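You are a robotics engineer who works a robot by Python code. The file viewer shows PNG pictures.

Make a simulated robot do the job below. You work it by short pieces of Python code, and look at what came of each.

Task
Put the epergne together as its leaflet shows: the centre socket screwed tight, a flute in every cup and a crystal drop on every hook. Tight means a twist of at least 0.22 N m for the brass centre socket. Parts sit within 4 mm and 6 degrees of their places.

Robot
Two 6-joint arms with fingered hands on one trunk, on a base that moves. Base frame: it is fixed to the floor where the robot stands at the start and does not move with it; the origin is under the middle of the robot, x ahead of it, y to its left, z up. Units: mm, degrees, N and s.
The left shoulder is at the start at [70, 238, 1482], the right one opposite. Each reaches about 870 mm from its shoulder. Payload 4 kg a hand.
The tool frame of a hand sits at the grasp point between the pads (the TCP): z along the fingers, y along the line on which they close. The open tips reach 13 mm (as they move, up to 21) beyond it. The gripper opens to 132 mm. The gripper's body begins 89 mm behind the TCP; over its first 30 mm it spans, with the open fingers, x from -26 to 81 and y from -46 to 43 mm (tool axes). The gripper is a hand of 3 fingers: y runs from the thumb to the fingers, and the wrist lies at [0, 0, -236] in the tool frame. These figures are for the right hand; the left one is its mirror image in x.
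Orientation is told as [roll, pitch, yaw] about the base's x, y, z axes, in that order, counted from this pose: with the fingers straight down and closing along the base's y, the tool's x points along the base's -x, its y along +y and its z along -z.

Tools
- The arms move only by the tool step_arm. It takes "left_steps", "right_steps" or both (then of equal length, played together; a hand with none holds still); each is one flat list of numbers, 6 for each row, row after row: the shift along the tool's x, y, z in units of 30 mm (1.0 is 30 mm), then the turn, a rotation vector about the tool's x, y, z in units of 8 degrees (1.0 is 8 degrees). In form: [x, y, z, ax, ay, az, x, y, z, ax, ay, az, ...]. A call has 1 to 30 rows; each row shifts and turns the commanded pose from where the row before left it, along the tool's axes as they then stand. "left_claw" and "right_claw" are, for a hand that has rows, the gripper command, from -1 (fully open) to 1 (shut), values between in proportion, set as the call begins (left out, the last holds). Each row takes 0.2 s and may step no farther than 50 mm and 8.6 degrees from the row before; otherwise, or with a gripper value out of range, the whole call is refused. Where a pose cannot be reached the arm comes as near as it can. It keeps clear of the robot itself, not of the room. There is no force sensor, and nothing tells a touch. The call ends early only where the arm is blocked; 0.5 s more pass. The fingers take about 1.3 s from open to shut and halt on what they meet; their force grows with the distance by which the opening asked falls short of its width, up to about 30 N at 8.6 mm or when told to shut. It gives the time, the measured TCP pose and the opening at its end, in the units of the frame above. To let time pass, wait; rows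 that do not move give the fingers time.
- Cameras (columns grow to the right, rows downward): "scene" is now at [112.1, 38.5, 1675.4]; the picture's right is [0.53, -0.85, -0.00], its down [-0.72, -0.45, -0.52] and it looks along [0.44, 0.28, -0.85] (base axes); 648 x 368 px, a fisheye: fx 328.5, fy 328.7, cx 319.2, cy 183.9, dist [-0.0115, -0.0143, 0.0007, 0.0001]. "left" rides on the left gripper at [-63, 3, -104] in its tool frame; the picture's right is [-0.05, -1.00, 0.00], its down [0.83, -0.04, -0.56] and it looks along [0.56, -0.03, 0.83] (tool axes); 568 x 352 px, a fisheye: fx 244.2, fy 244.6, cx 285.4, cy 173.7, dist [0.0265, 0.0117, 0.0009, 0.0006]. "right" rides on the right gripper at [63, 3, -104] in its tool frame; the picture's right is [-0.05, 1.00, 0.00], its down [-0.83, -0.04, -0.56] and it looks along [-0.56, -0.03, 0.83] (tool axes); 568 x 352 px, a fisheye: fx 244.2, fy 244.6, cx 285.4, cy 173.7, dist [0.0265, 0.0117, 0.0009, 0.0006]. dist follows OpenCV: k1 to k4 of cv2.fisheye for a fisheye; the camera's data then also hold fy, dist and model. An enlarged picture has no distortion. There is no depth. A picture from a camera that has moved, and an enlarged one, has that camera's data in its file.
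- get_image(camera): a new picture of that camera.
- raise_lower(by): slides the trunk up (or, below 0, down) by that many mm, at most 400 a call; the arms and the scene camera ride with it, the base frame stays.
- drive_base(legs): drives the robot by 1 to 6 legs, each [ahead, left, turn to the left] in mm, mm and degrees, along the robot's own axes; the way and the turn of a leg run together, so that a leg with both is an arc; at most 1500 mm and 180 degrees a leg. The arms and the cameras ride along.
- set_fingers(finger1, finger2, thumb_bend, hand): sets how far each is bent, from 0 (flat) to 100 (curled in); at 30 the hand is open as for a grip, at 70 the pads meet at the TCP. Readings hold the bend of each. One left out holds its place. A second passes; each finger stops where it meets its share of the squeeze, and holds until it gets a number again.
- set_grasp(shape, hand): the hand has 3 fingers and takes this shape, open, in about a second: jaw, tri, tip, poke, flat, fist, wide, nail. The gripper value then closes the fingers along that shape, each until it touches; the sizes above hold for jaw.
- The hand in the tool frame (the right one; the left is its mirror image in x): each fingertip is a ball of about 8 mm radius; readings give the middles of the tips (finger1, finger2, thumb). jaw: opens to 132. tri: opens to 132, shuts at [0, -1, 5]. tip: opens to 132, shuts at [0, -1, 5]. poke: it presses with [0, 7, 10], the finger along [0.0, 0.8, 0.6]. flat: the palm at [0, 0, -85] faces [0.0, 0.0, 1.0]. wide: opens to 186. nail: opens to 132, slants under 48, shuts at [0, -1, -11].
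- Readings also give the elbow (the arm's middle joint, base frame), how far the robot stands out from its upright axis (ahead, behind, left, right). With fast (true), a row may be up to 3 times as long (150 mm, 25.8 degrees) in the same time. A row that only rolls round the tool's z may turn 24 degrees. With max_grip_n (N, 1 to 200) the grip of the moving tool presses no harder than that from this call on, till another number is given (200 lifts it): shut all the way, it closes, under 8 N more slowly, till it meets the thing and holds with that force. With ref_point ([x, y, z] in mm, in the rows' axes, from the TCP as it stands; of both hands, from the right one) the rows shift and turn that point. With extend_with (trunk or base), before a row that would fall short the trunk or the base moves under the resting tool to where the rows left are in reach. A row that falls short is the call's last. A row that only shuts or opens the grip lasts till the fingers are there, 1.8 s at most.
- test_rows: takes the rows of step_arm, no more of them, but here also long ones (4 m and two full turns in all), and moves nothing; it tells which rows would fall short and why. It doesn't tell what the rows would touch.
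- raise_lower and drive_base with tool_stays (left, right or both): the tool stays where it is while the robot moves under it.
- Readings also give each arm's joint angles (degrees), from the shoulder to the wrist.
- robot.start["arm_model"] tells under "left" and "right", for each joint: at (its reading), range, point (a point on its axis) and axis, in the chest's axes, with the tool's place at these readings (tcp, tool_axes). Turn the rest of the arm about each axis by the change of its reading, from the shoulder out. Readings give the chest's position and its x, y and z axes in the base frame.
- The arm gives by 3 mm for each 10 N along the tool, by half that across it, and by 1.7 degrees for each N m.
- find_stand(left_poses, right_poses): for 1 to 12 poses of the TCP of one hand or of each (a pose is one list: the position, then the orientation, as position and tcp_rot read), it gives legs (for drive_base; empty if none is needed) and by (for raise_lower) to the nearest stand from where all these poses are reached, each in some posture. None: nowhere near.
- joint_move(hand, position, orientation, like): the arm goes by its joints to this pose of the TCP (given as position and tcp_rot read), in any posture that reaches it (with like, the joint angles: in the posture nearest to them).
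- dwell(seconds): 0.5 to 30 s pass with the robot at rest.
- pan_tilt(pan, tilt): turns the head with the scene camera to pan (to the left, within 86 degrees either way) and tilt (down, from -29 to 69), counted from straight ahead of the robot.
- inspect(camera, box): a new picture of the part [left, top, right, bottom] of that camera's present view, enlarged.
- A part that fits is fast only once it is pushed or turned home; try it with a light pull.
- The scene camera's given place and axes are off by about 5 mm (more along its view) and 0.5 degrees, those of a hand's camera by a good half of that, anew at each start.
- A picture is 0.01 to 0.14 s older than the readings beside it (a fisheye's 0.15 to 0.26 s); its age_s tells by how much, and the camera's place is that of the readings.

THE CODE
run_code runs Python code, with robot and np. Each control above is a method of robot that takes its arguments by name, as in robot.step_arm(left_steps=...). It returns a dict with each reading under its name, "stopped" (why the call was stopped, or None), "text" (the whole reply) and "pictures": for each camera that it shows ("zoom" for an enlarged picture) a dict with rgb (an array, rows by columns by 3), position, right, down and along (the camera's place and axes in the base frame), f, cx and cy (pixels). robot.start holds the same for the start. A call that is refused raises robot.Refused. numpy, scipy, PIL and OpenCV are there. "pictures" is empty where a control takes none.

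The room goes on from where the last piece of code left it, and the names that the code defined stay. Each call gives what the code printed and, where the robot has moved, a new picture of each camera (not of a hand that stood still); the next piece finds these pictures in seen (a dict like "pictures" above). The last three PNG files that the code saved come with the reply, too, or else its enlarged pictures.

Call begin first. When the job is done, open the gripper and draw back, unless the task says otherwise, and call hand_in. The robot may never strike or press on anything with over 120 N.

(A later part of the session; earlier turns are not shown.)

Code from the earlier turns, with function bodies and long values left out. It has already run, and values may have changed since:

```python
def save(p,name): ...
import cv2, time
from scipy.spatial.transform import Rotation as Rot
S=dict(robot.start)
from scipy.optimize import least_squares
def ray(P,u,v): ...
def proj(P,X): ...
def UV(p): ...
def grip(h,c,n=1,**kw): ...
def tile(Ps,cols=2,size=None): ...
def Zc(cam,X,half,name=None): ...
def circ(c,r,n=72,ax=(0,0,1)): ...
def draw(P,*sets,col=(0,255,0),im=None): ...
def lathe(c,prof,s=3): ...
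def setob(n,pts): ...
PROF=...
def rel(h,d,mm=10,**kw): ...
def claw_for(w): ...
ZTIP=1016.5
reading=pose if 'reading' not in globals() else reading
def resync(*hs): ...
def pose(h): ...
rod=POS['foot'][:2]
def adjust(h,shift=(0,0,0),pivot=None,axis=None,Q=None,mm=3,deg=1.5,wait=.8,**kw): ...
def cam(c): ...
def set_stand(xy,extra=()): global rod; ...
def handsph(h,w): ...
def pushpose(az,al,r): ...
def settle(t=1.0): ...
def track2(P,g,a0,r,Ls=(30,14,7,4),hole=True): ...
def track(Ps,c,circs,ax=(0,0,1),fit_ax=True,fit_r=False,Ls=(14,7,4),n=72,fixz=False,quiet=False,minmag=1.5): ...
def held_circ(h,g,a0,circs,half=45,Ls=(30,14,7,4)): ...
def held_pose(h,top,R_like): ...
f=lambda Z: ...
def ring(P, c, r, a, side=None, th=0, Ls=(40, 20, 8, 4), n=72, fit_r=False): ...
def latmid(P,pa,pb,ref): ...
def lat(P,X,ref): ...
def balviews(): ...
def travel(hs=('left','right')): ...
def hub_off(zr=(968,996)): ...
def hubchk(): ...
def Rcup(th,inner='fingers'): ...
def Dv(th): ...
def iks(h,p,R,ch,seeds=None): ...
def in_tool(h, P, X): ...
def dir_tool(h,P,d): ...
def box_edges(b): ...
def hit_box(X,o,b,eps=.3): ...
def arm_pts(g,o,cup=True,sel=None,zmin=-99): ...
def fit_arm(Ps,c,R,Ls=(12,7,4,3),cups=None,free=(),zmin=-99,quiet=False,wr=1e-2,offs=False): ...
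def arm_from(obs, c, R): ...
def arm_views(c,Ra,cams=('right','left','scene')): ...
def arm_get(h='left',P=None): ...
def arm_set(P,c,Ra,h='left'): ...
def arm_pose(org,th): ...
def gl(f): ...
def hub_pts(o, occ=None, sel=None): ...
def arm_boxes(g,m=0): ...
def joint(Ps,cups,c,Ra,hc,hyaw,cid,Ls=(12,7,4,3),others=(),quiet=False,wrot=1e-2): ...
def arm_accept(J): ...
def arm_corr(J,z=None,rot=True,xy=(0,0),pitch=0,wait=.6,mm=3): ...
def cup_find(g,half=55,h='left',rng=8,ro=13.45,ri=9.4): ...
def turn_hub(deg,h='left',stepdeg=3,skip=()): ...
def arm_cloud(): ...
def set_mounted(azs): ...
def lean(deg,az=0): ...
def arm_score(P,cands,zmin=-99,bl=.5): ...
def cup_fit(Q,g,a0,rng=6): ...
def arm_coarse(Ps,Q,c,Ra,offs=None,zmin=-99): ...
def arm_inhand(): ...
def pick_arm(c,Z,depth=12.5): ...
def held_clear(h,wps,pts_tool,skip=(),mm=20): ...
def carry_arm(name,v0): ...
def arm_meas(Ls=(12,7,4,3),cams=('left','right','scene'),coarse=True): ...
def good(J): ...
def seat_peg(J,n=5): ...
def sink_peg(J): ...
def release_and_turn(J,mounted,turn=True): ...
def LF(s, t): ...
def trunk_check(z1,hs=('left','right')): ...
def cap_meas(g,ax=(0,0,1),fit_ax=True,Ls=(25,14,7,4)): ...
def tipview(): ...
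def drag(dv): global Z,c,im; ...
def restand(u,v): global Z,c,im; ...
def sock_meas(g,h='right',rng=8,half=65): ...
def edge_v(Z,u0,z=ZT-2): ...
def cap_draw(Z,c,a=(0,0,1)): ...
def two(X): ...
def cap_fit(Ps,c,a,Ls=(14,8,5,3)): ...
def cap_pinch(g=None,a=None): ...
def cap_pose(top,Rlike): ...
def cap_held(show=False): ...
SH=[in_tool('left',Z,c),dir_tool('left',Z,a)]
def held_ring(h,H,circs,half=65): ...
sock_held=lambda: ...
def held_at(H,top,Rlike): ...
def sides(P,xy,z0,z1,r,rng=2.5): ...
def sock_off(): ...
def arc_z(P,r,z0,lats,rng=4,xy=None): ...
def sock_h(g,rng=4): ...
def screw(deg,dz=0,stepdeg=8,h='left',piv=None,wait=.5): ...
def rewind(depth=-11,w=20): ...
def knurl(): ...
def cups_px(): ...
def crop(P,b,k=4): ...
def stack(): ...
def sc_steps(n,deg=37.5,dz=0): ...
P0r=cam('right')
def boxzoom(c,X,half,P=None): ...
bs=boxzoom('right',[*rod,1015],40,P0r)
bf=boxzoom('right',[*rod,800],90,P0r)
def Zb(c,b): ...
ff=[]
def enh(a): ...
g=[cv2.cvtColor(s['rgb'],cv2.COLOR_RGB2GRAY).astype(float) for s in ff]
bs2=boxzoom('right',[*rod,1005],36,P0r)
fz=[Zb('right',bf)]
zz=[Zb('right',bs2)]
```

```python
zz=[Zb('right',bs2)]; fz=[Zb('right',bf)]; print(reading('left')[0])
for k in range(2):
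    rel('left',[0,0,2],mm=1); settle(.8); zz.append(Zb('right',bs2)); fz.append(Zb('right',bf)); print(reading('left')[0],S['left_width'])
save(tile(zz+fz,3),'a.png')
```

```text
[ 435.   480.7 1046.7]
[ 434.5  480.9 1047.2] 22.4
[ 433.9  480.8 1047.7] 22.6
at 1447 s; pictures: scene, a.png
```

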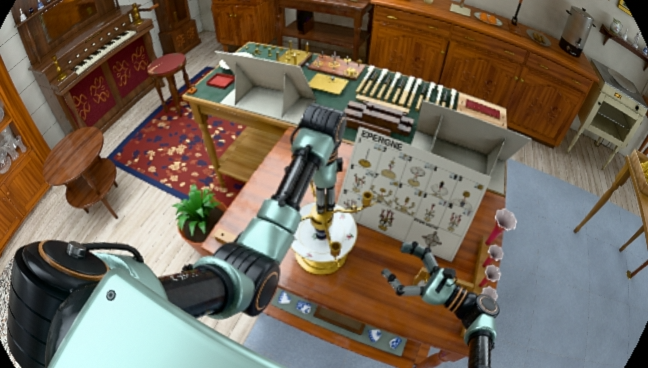

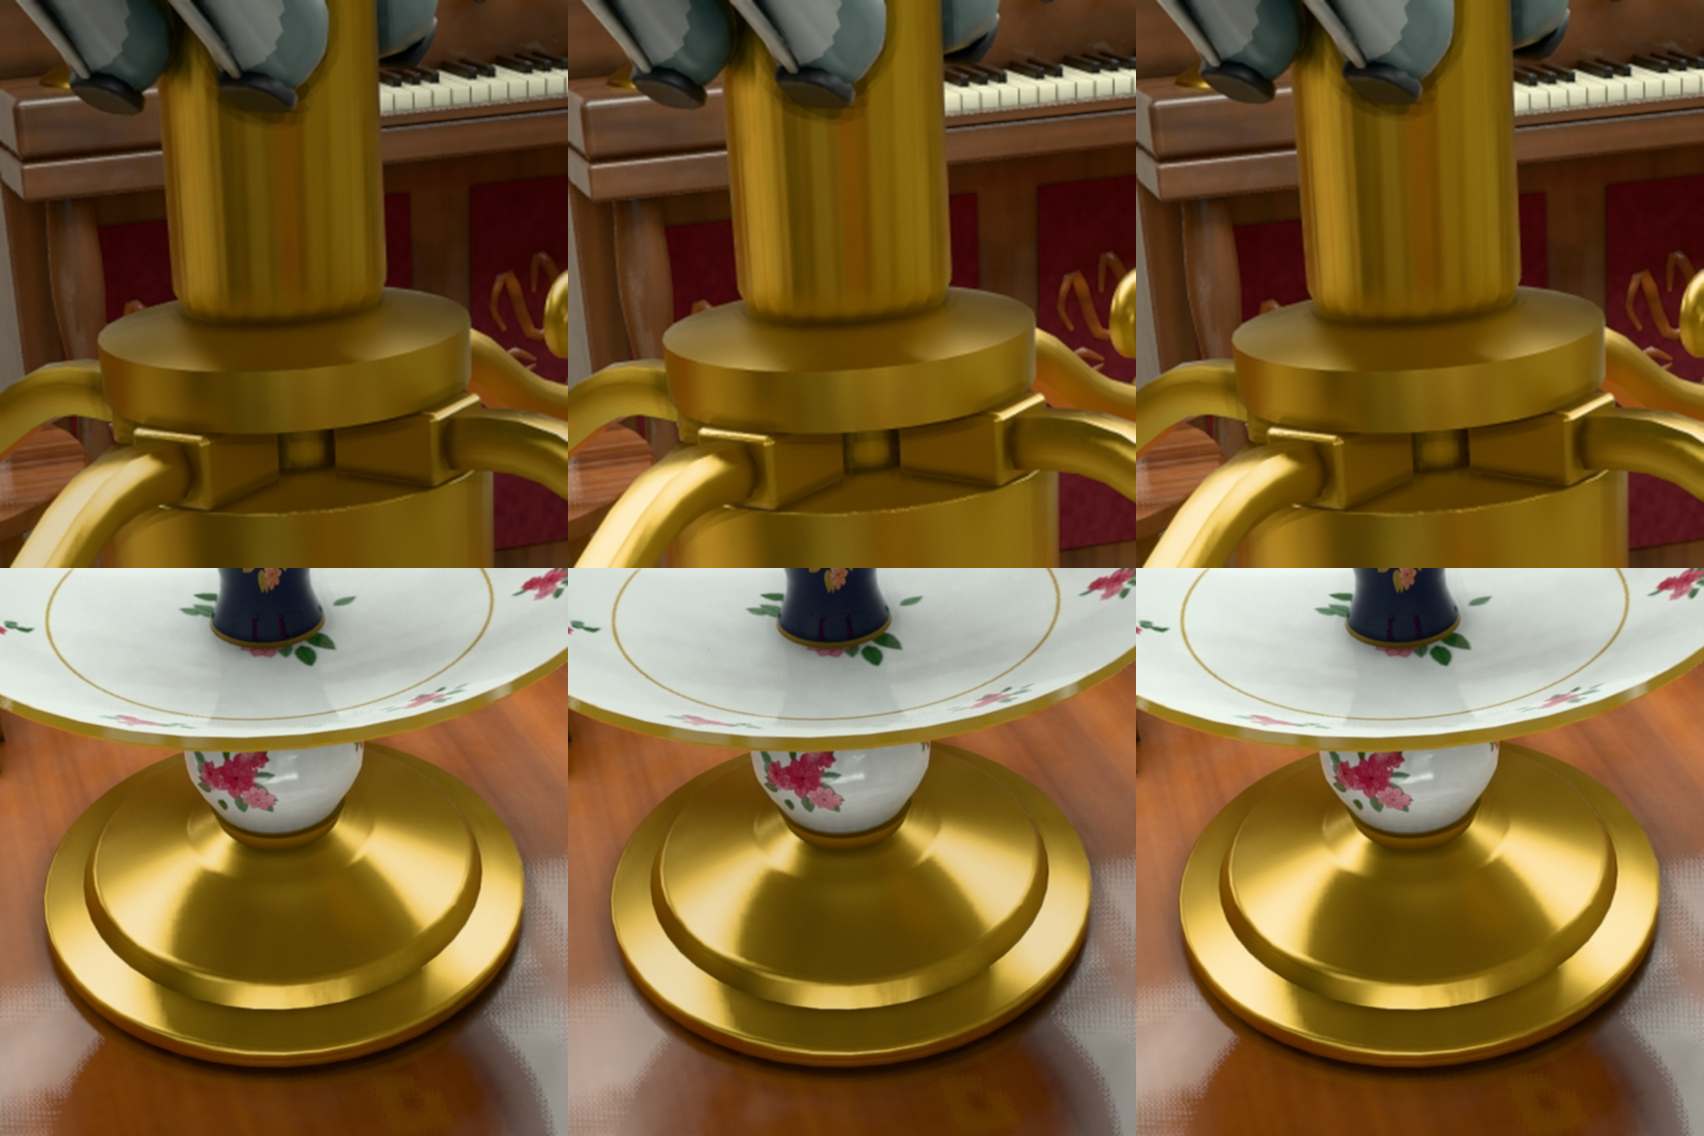

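```python
rel('left',[0,0,-5],mm=1); settle(.5)
def small(n=4,d=3.75):
    ss=[]
    for k in range(n+1):
        if k: screw(d)
        ss.append(Zb('right',bs))
    save(np.vstack([cv2.resize(enh(s['rgb'])[230:380,140:430],None,fx=3,fy=1.3) for s in ss]),'a.png'); return ss
ss=small(); print(S['left_width'],S['left_fingertips'],reading('left')[0]-pose('left')[0])
```

```text
j6 -151.0 allow [20.0, -320.0]
j6 -154.7 allow [10.0, -320.0]
j6 -158.2 allow [10.0, -330.0]
j6 -162.1 allow [10.0, -330.0]
23.2 [[-12.4, 20.2, 5.3], [12.0, 18.0, 5.6], [-0.3, -18.9, 4.0]] [ 0.72 -1.42  1.3 ]
at 1454 s; pictures: scene, left, a.png
```

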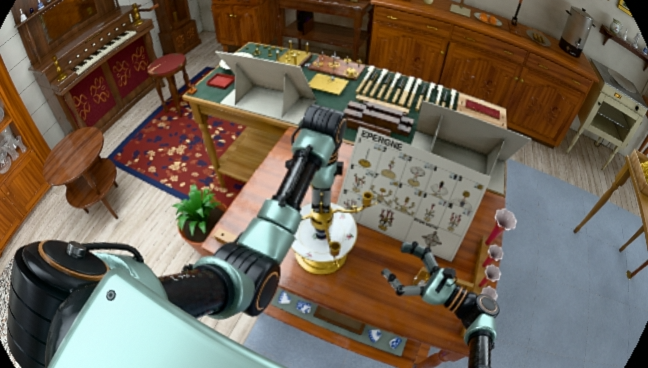

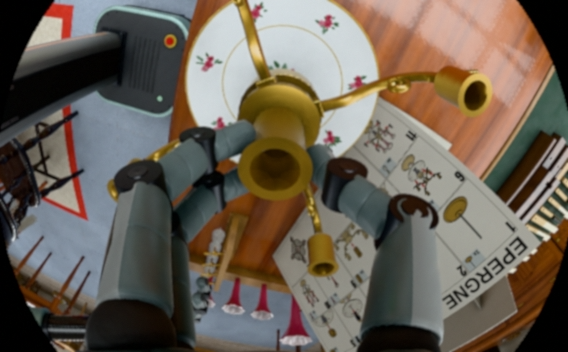

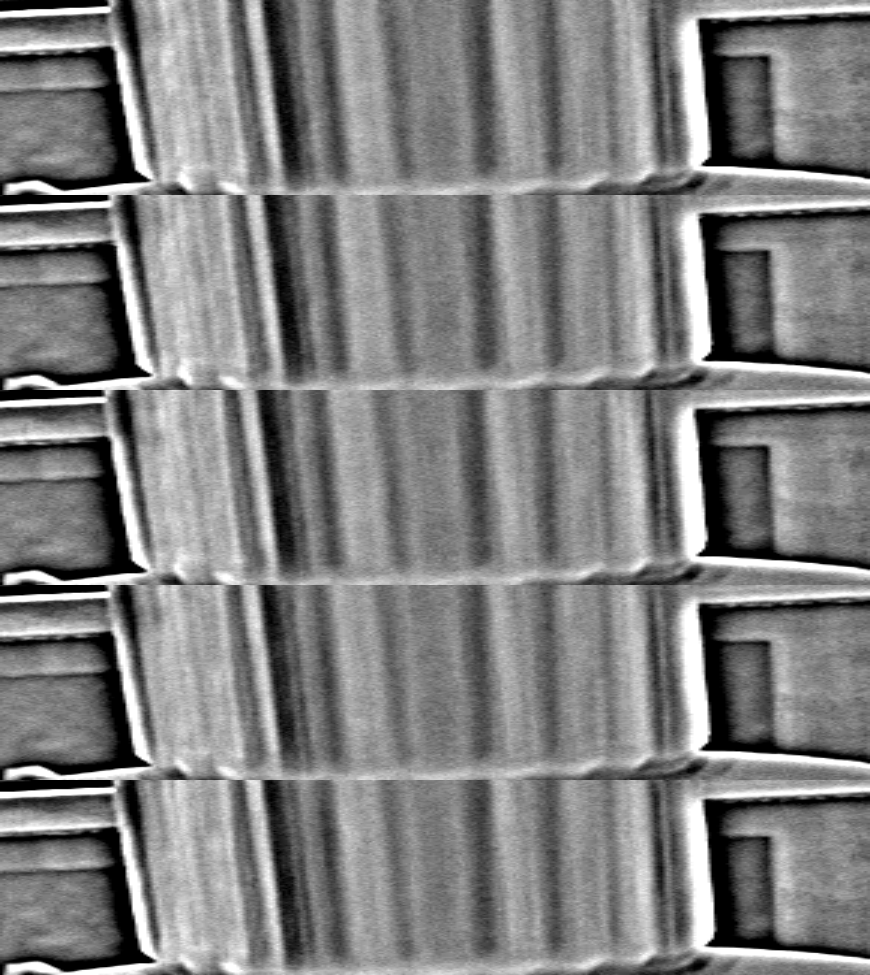

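```python
def rot_pics(P,Q,zmax=700):
    a=cv2.cvtColor(P['rgb'],cv2.COLOR_RGB2GRAY); b=cv2.cvtColor(Q['rgb'],cv2.COLOR_RGB2GRAY)
    b=np.clip(b*(a.mean()/b.mean()),0,255).astype(np.uint8)
    m=np.zeros_like(a); cv2.circle(m,(285,174),255,255,-1); m[110:,70:480]=0; m[:200,170:400]=0
    pts=cv2.goodFeaturesToTrack(a,400,.01,6,mask=m); q,st,_=cv2.calcOpticalFlowPyrLK(a,b,pts,None,winSize=(17,17),maxLevel=2,criteria=(3,50,1e-4))
    pts=pts[st[:,0]==1,0]; q=q[st[:,0]==1,0]
    A=np.array([ray(P,*u)[1] for u in pts]); B=np.array([ray(P,*u)[1] for u in q])
    o=P['position']; dist=np.array([min(2500,(o[2]-(780 if (0<UV(o+d*(780-o[2])/d[2])[0]<630 and 0<UV(o+d*(780-o[2])/d[2])[1]<935) else 0))/-d[2]) if d[2]<-.05 else 2500 for d in A])
    def f(x):
        X=A*dist[:,None]-x[3:]; X=Rot.from_rotvec(np.radians(x[:3])).inv().apply(X); X/=np.linalg.norm(X,axis=1)[:,None]
        return np.r_[((X-B)*244).ravel(),x[3:]*.1]
    s=least_squares(f,np.zeros(6),loss='soft_l1',f_scale=.1); print('n',len(A),'rot',s.x[:3].round(3),'shift',s.x[3:].round(2),'rms',np.median(np.abs(s.fun)).round(3)); return s.x
screw(5); Pa=cam('left'); Pa2=cam('left'); rot_pics(Pa,Pa2); ja=S['left_joint angles']
grip('left',claw_for(42),n=4); settle(.8); Pb=cam('left'); x=rot_pics(Pa,Pb); print('torque ~',-x[2]/1.7, ja, S['left_joint angles'])
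```

```text
j6 -166.7 allow [0.0, -340.0]
n 121 rot [-0.01 -0.   -0.  ] shift [ 0.07  0.07 -0.11] rms 0.008
left width 42.8 bend [57.0, 57.0, 57.0] tips [[-11.2, 29.0, 5.0], [12.1, 29.1, 4.5], [0.0, -29.2, 4.2]]
n 121 rot [ 0.17  0.04 -0.32] shift [-0.32  2.52  0.6 ] rms 0.113
torque ~ 0.18506183638611634 [28.7, -1.8, 0.0, 79.3, -1.4, -108.0, -166.7] [28.6, -1.8, 0.0, 79.4, -1.5, -108.0, -167.2]
at 1457 s; pictures: scene, left
```

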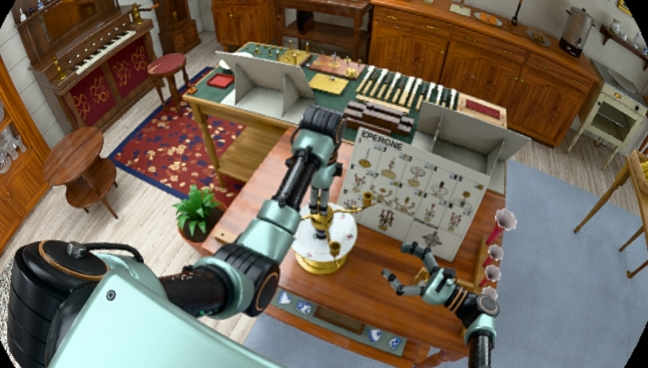

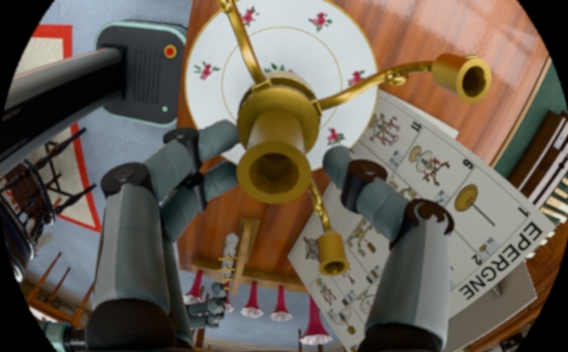

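```python
rewind(depth=-12,w=15); 
r0=Zb('right',bf); ss=small(6,3.75); r1=Zb('right',bf); save(tile([r0,r1],2),'b.png'); print(S['left_width'],S['left_fingertips'],reading('left')[0]-pose('left')[0])
```

```text
left width 42.8 bend [57.0, 57.0, 57.0] tips [[-11.2, 29.0, 5.0], [12.1, 29.1, 4.5], [0.0, -29.2, 4.2]]
left in hand [-0.92  2.07 -9.75] [0.2 0. ] w 42.8 t 1458.4
left in hand [ 0.41  1.87 -9.54] [0.2 0.1] w 42.8 t 1462.5
left width 23.8 bend [65.0, 64.0, 63.0] tips [[-12.6, 16.7, 4.2], [12.4, 17.4, 3.1], [0.1, -18.3, 3.4]]
left in hand [ -0.37   1.11 -12.81] [ 0.  -0.1] w 23.8 t 1465.7
j6 156.6 allow [320.0, -10.0]
j6 152.6 allow [320.0, -20.0]
j6 149.2 allow [320.0, -20.0]
j6 145.3 allow [310.0, -20.0]
j6 141.8 allow [310.0, -30.0]
j6 137.8 allow [310.0, -30.0]
23.5 [[-12.6, 16.7, 4.2], [12.4, 17.4, 3.1], [0.1, -18.3, 3.4]] [ 0.46 -0.3  -1.14]
at 1472 s; pictures: scene, left, a.png, b.png
```

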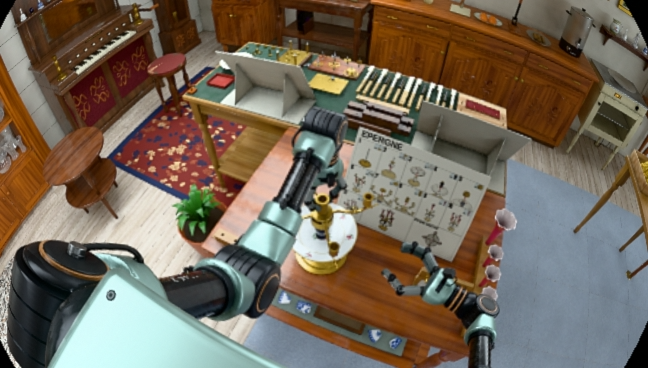

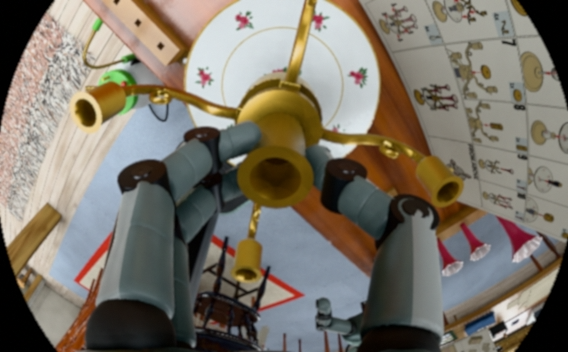

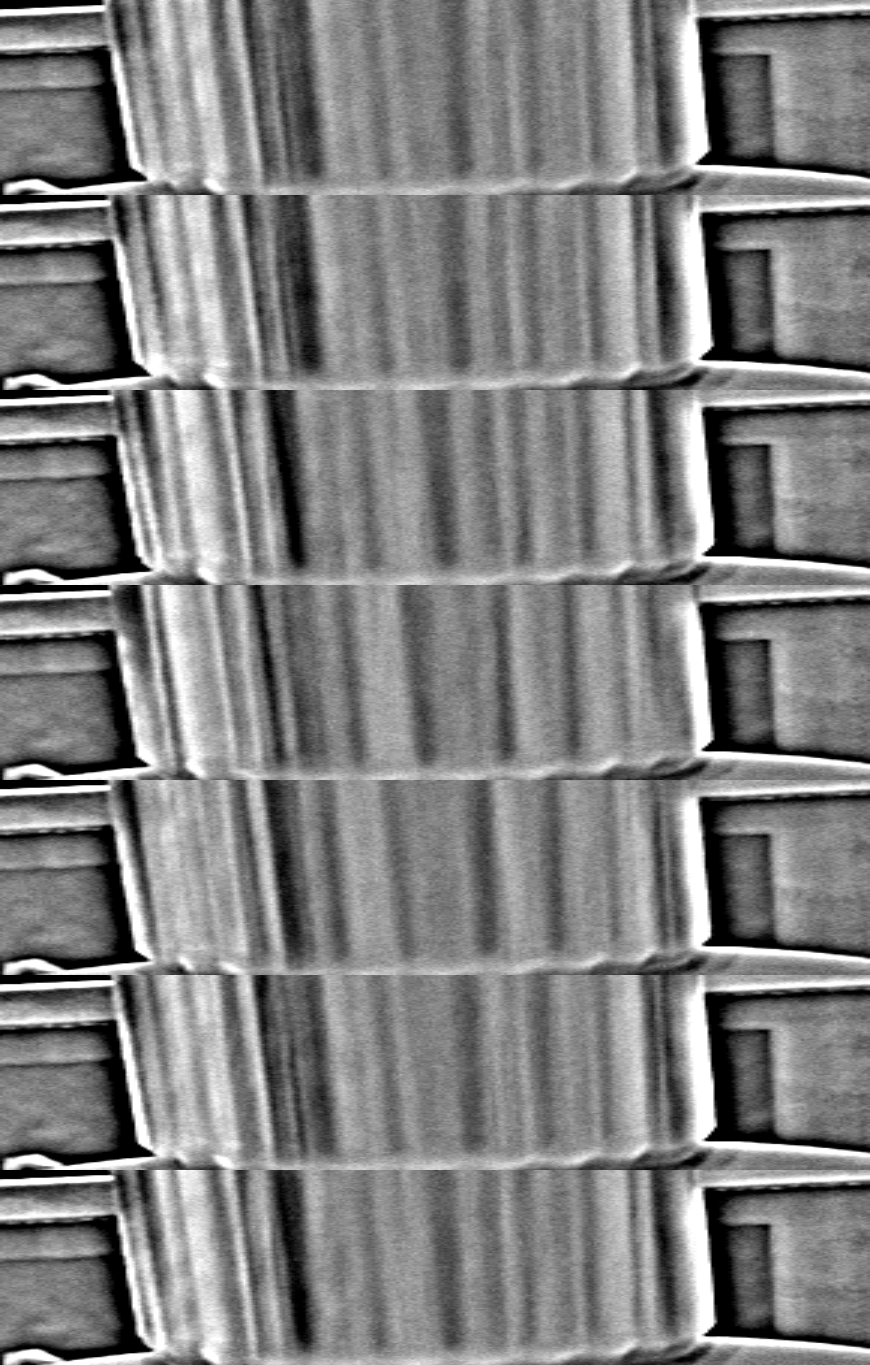

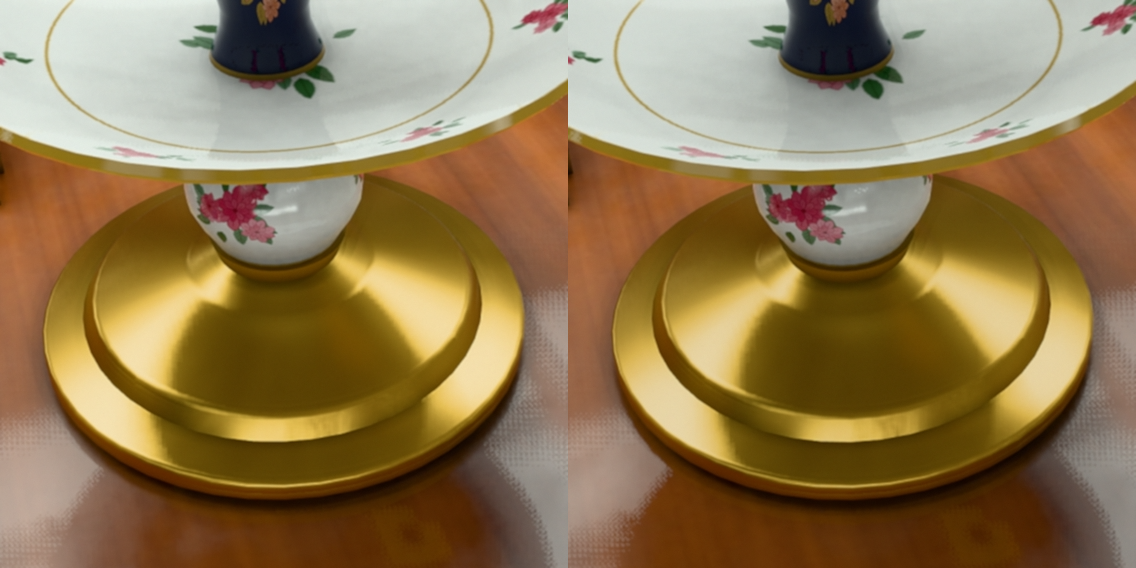

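```python
r0=Zb('right',bf); ss=small(5,18.75); r1=Zb('right',bf); save(tile([r0,r1],2),'b.png'); print(S['left_width'],S['left_fingertips'],reading('left')[0]-pose('left')[0])
```

```text
j6 118.9 allow [290.0, -50.0]
j6 100.3 allow [270.0, -70.0]
j6 81.8 allow [250.0, -90.0]
j6 63.2 allow [230.0, -110.0]
j6 44.3 allow [210.0, -120.0]
23.1 [[-12.3, 16.7, 4.7], [12.5, 17.6, 3.9], [-0.4, -18.5, 4.4]] [ 0.99 -3.56  0.26]
at 1480 s; pictures: scene, left, a.png, b.png
```

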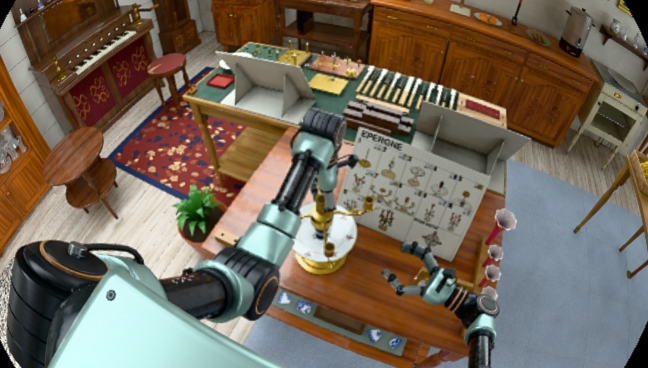

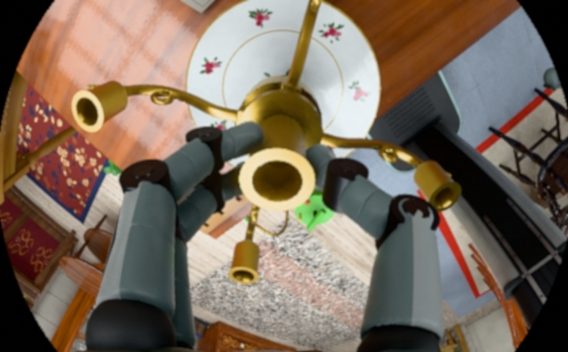

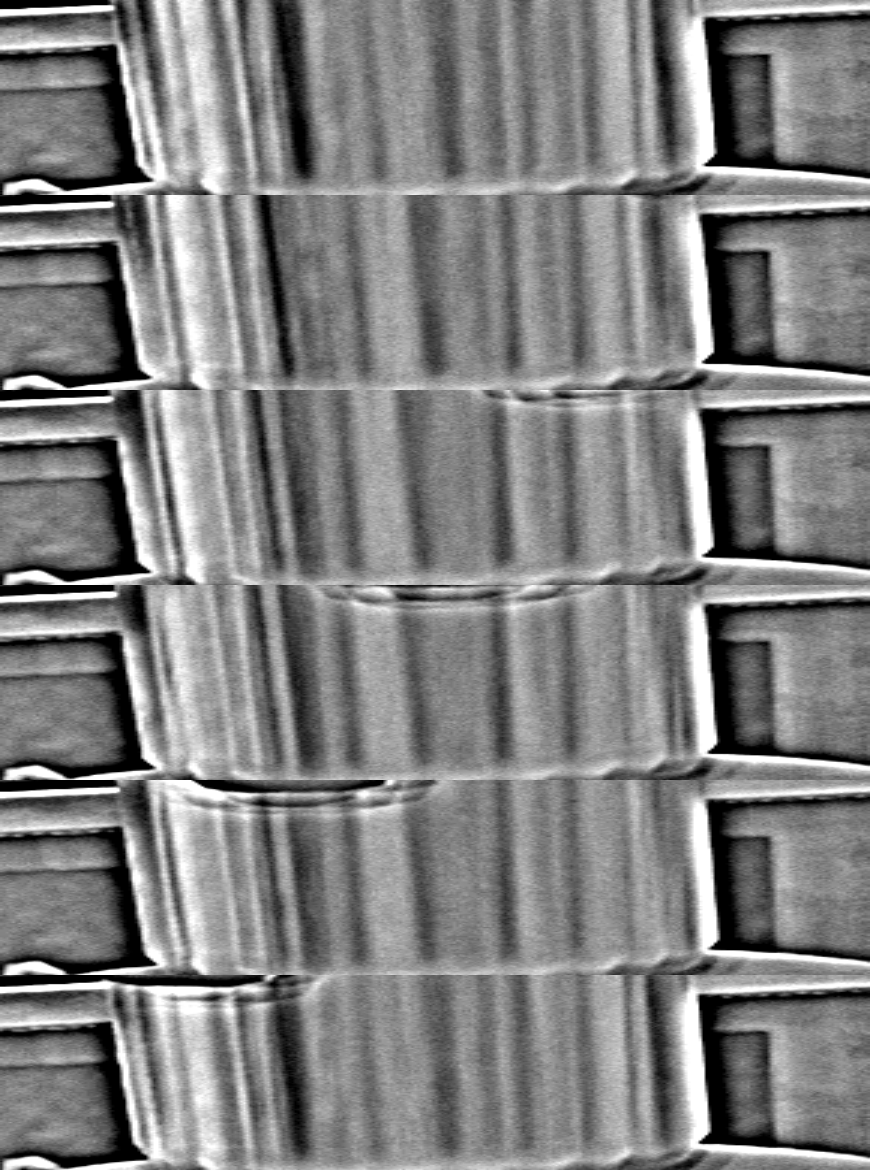

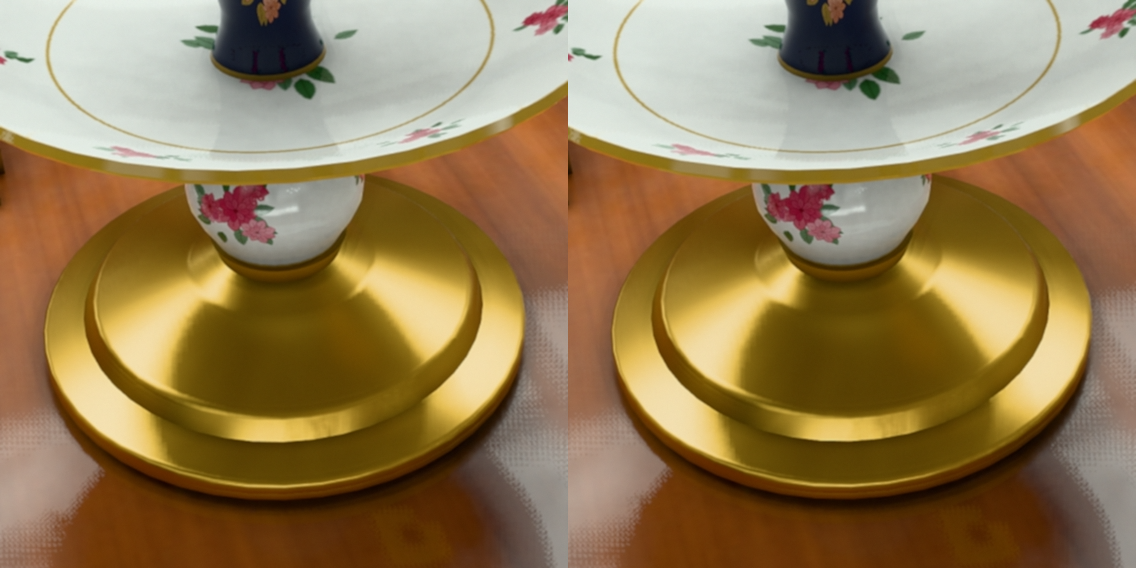

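```python
ss=small(2,3.75); Pa=cam('left'); ja=S['left_joint angles']; ra=reading('left')
grip('left',claw_for(42),n=4); settle(.8); Pb=cam('left'); x=rot_pics(Pa,Pb); print('torque ~',-x[2]/1.7, ja, S['left_joint angles'], reading('left')[0]-ra[0], np.degrees(Rot.from_matrix(reading('left')[1]@ra[1].T).as_rotvec()))
save(tile([Zb('right',bs2),Zc('right',[*rod,990],170)],2),'b.png')
```

```text
j6 40.4 allow [210.0, -130.0]
j6 36.7 allow [200.0, -130.0]
left width 43.4 bend [57.0, 58.0, 57.0] tips [[-11.7, 30.2, 5.0], [12.3, 28.0, 5.2], [0.4, -29.9, 3.8]]
n 127 rot [ 0.06  0.1  -0.61] shift [-3.29  1.36  0.23] rms 0.074
torque ~ 0.3572972366026871 [27.3, -2.0, 0.0, 80.9, -1.4, -107.2, 36.7] [27.4, -1.9, 0.0, 80.7, -1.4, -107.2, 36.1] [-1.5  2.5  0.8] [ 0.07  0.08 -0.5 ]
at 1485 s; pictures: scene, left, a.png, b.png
```

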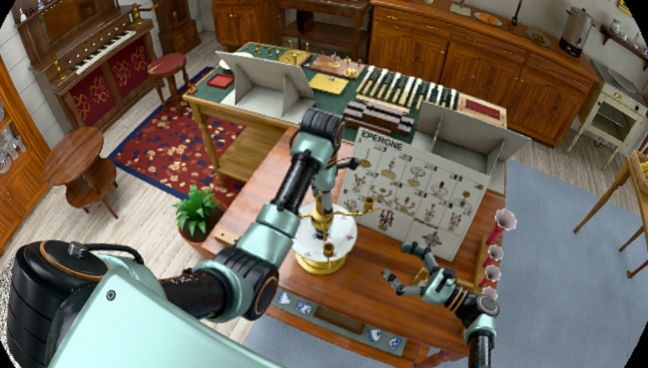

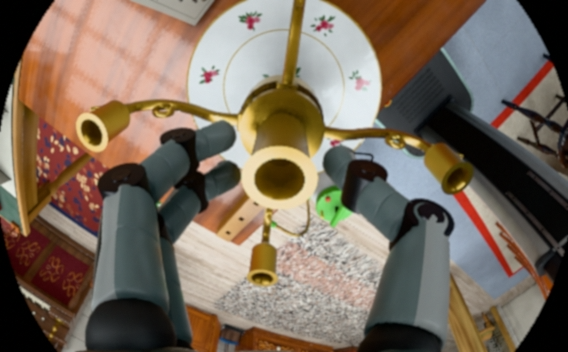

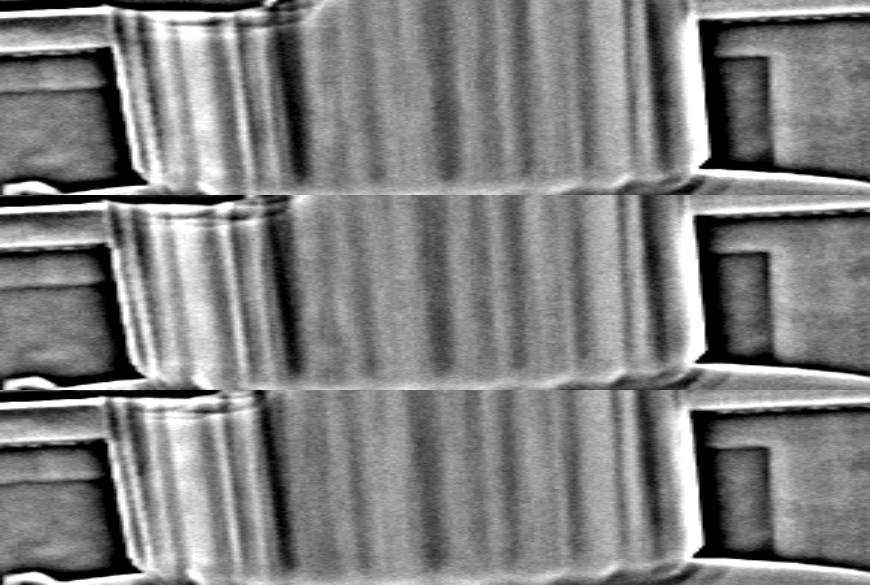

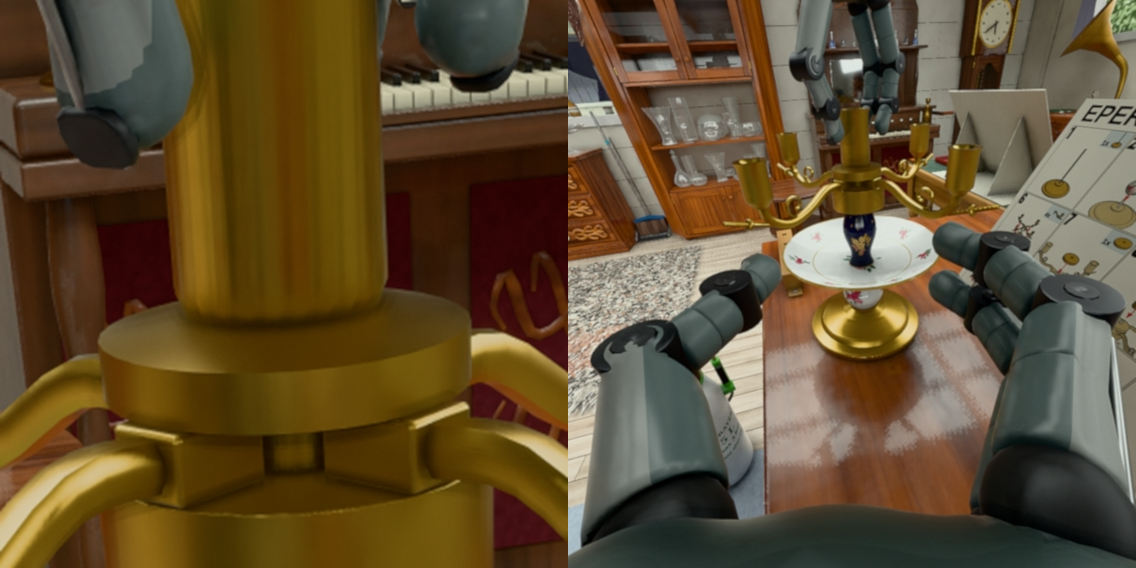

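```python
settle(15); resync('left')
sock_held(); p,R=pose('left'); top=p+R@SH[0]; p1=top-R@[0,1.5,-12]; adjust('left',shift=p1-p,wait=.6); sock_held()
grip('left',claw_for(15),n=5); settle(.5); sock_held()
r0=Zb('right',bs2); ss=small(5,3.75); r1=Zb('right',bs2)
Pa=cam('left'); ja=S['left_joint angles']; ra=reading('left')
grip('left',claw_for(42),n=4); settle(.8); Pb=cam('left'); x=rot_pics(Pa,Pb); print('torque ~',-x[2]/1.7, ja, S['left_joint angles'], reading('left')[0]-ra[0], np.degrees(Rot.from_matrix(reading('left')[1]@ra[1].T).as_rotvec()))
save(tile([r0,r1],2),'b.png')
```

```text
left in hand [ -0.02  -0.47 -12.25] [-0.6  0.3] w 43.4 t 1499.5
left in hand [  0.02   1.49 -12.41] [-0.7  0.3] w 43.4 t 1500.6
left width 22.6 bend [64.0, 64.0, 64.0] tips [[-11.9, 18.3, 5.2], [11.4, 19.1, 5.3], [-0.3, -18.4, 4.5]]
left in hand [ -0.19   1.92 -12.85] [-0.6  0.3] w 22.7 t 1502.9
j6 32.4 allow [200.0, -140.0]
j6 28.8 allow [200.0, -140.0]
j6 25.2 allow [190.0, -140.0]
j6 21.8 allow [190.0, -150.0]
j6 17.8 allow [190.0, -150.0]
left width 42.4 bend [57.0, 57.0, 57.0] tips [[-11.9, 29.0, 5.8], [12.7, 30.0, 4.7], [0.1, -29.9, 4.1]]
n 129 rot [-0.04 -0.19 -0.66] shift [-0.92 -1.95  2.65] rms 0.116
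torque ~ 0.3873262065302305 [27.6, -1.9, 0.0, 80.3, -1.5, -107.8, 17.8] [27.6, -1.9, 0.0, 80.5, -1.5, -107.9, 17.2] [ 1.8 -1.5  1.8] [ 0.01 -0.22 -0.7 ]
at 1511 s; pictures: scene, left, a.png, b.png
```

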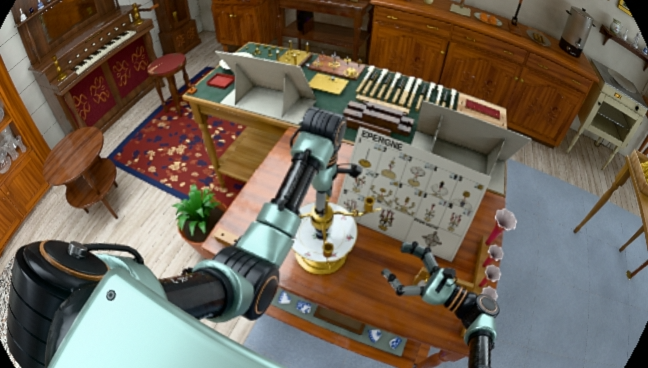

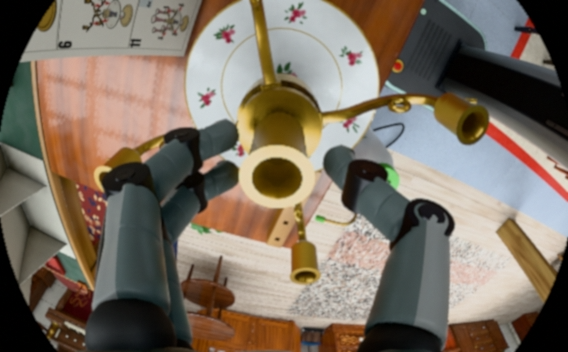

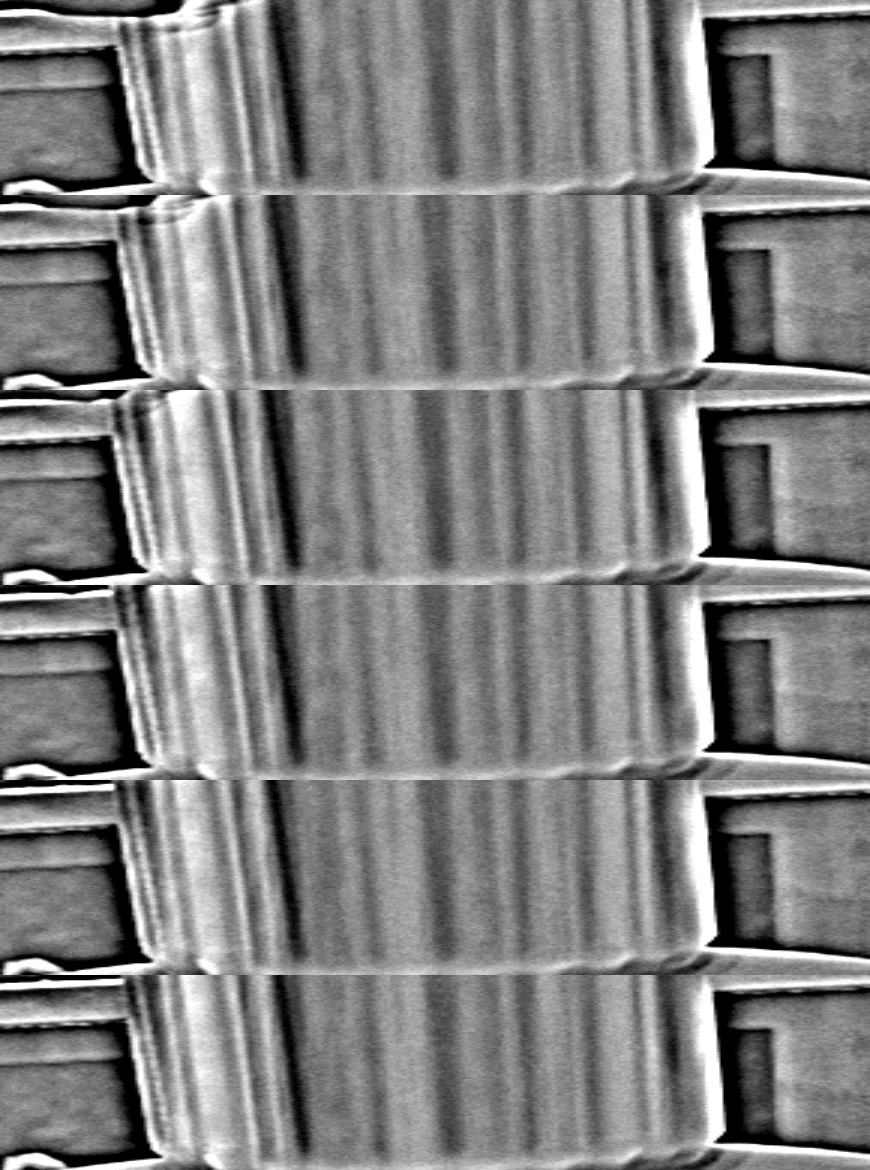

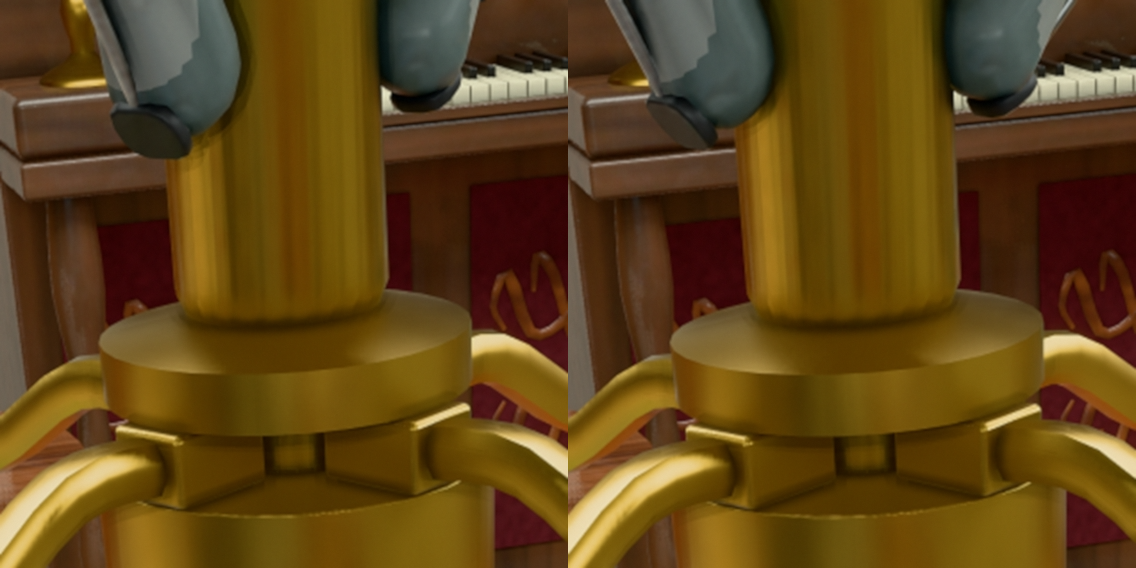

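```python
resync('left'); grip('left',claw_for(60),n=2); rel('left',[0,0,50],mm=10); settle(.8)
setob('socket',lathe([*rod,1005],PROF['socket']))
Ps=cam('scene'); 
A_=Zb('scene',[350,160,425,235]); B_=Zb('scene',[405,175,480,250]); C_=Zb('scene',[380,195,455,270])
save(tile([A_,B_,C_],3),'a.png'); print(UV(reading('left')[0]))
```

```text
left width 59.9 bend [52.0, 52.0, 52.0] tips [[-12.4, 37.9, 4.8], [11.8, 38.4, 4.9], [-0.3, -39.8, 4.5]]
[ 147.93  574.48 1092.7 ]
at 1515 s; pictures: scene, left, a.png
```

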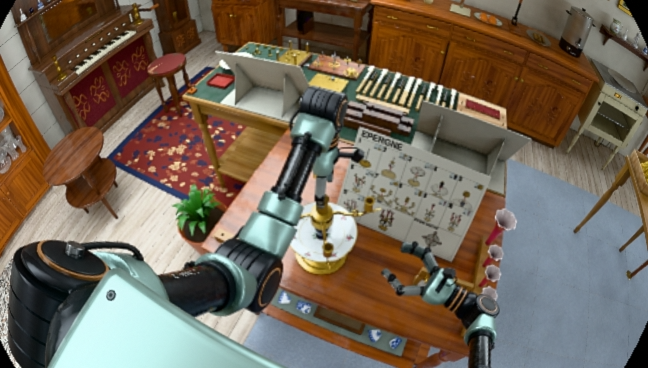

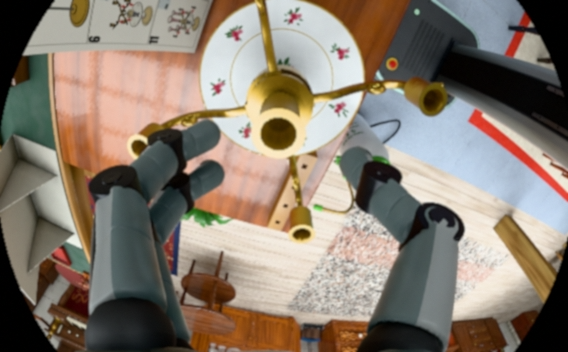

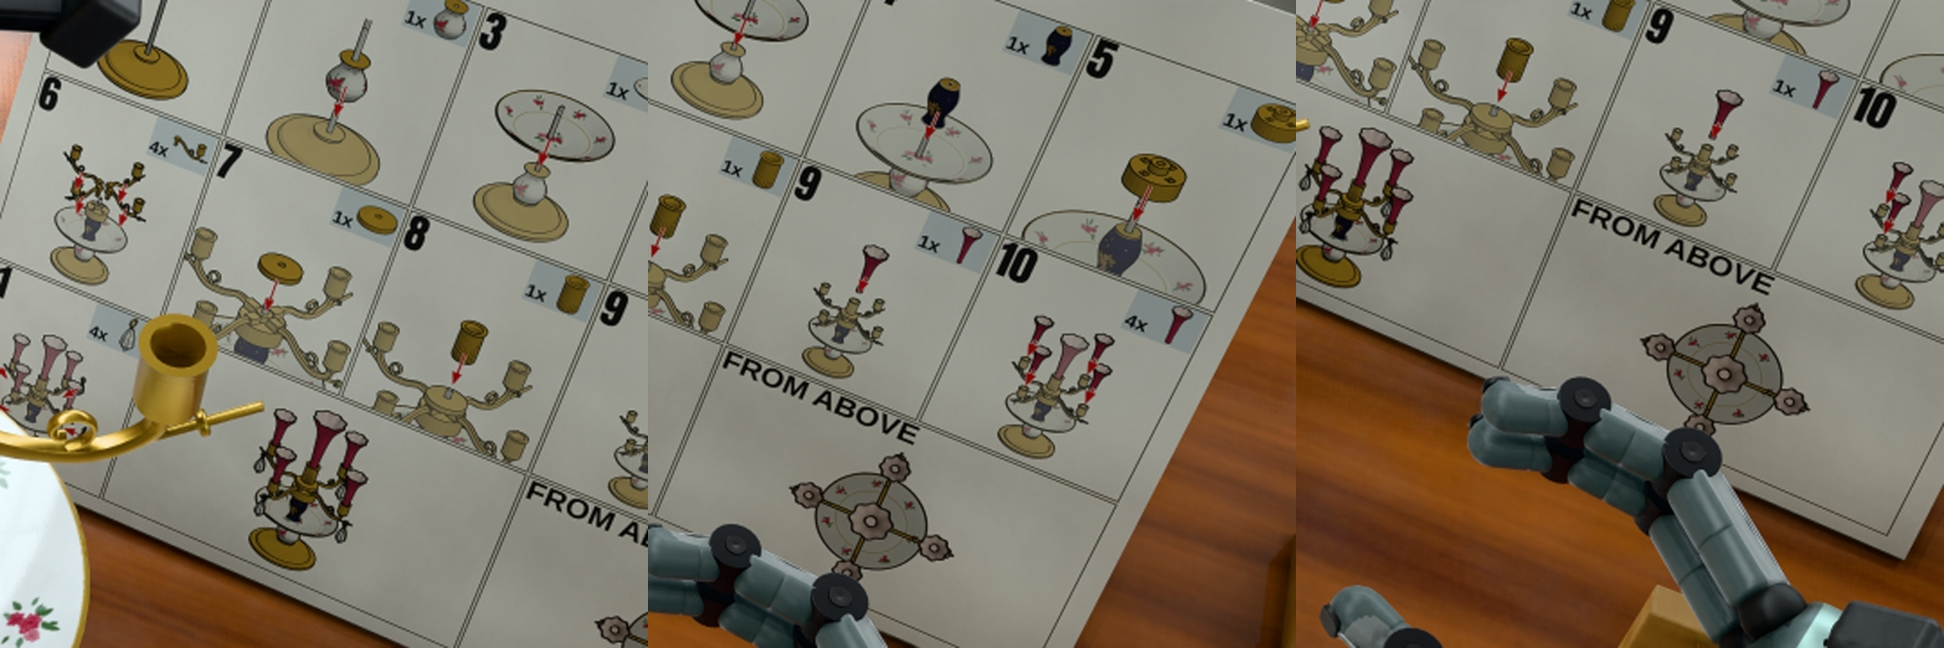

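```python
def cupg(az): return np.array([*rod,1030.])+120.5*Dv(az)
views={}
def look_cups():
    P=cam('left')
    for az in (31,121,211,301):
        uv=proj(P,cupg(az))
        if 40<uv[0]<530 and 20<uv[1]<330: print(az,uv.round(0))
    return P
P=look_cups(); save(draw(P,*[circ(cupg(a),13.45,24) for a in (31,121,211,301)],circ([*rod,1055],17,24)),'a.png')
Pr=Zc('right',[*rod,1030],140); save(draw(Pr,*[circ(cupg(a),13.45,24) for a in (31,121,211,301)],circ([*rod,1055],17,24)),'b.png')
```

```text
31 [138. 150.]
121 [302. 235.]
211 [434.  97.]
at 1515 s; pictures: a.png, b.png
```

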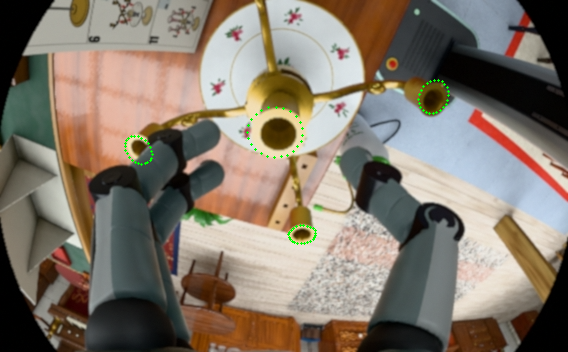

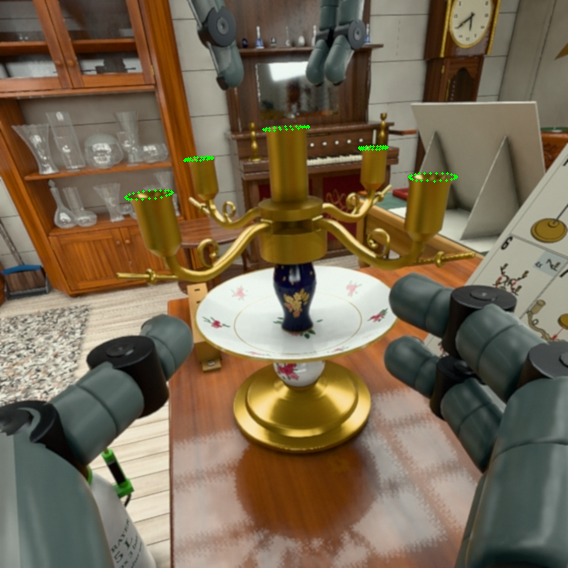

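```python
CUP={}
def fitcup(az,cams,half=40):
    g=cupg(az-1); Zs=[Zc(c,g,half if c!='scene' else 45) for c in cams]
    c,a,im=track(Zs,g,[(13.45,0),(9.4,0)],fit_ax=False,Ls=(14,9,6,4))
    d=UV(c)[:2]-UV([*rod,0])[:2]; print(az,'r',np.hypot(*d).round(1),'az',np.degrees(np.arctan2(d[1],d[0])).round(1)%360,'z',c[2].round(1)); CUP[az]=c; return im
ims=fitcup(211,['left','scene'])+fitcup(121,['left'])
save(tile(ims,3,450),'a.png')
hk=lambda az: np.array([*rod,985.])+140*Dv(az)
H1=Zc('right',hk(210),40); H2=Zc('right',hk(300),40); H3=Zc('scene',hk(300),45)
save(tile([H1,H2,H3],3),'b.png')
```

```text
c [  46.35  515.79 1031.05] tilt u,v [-0. -0.] r [13.45  9.4 ] inl 229 / 286
211 r 120.0 az 209.9 z 1031.1
c [  87.46  680.73 1028.15] tilt u,v [-0.  0.] r [13.45  9.4 ] inl 138 / 142
121 r 122.6 az 120.9 z 1028.2
at 1515 s; pictures: a.png, b.png
```

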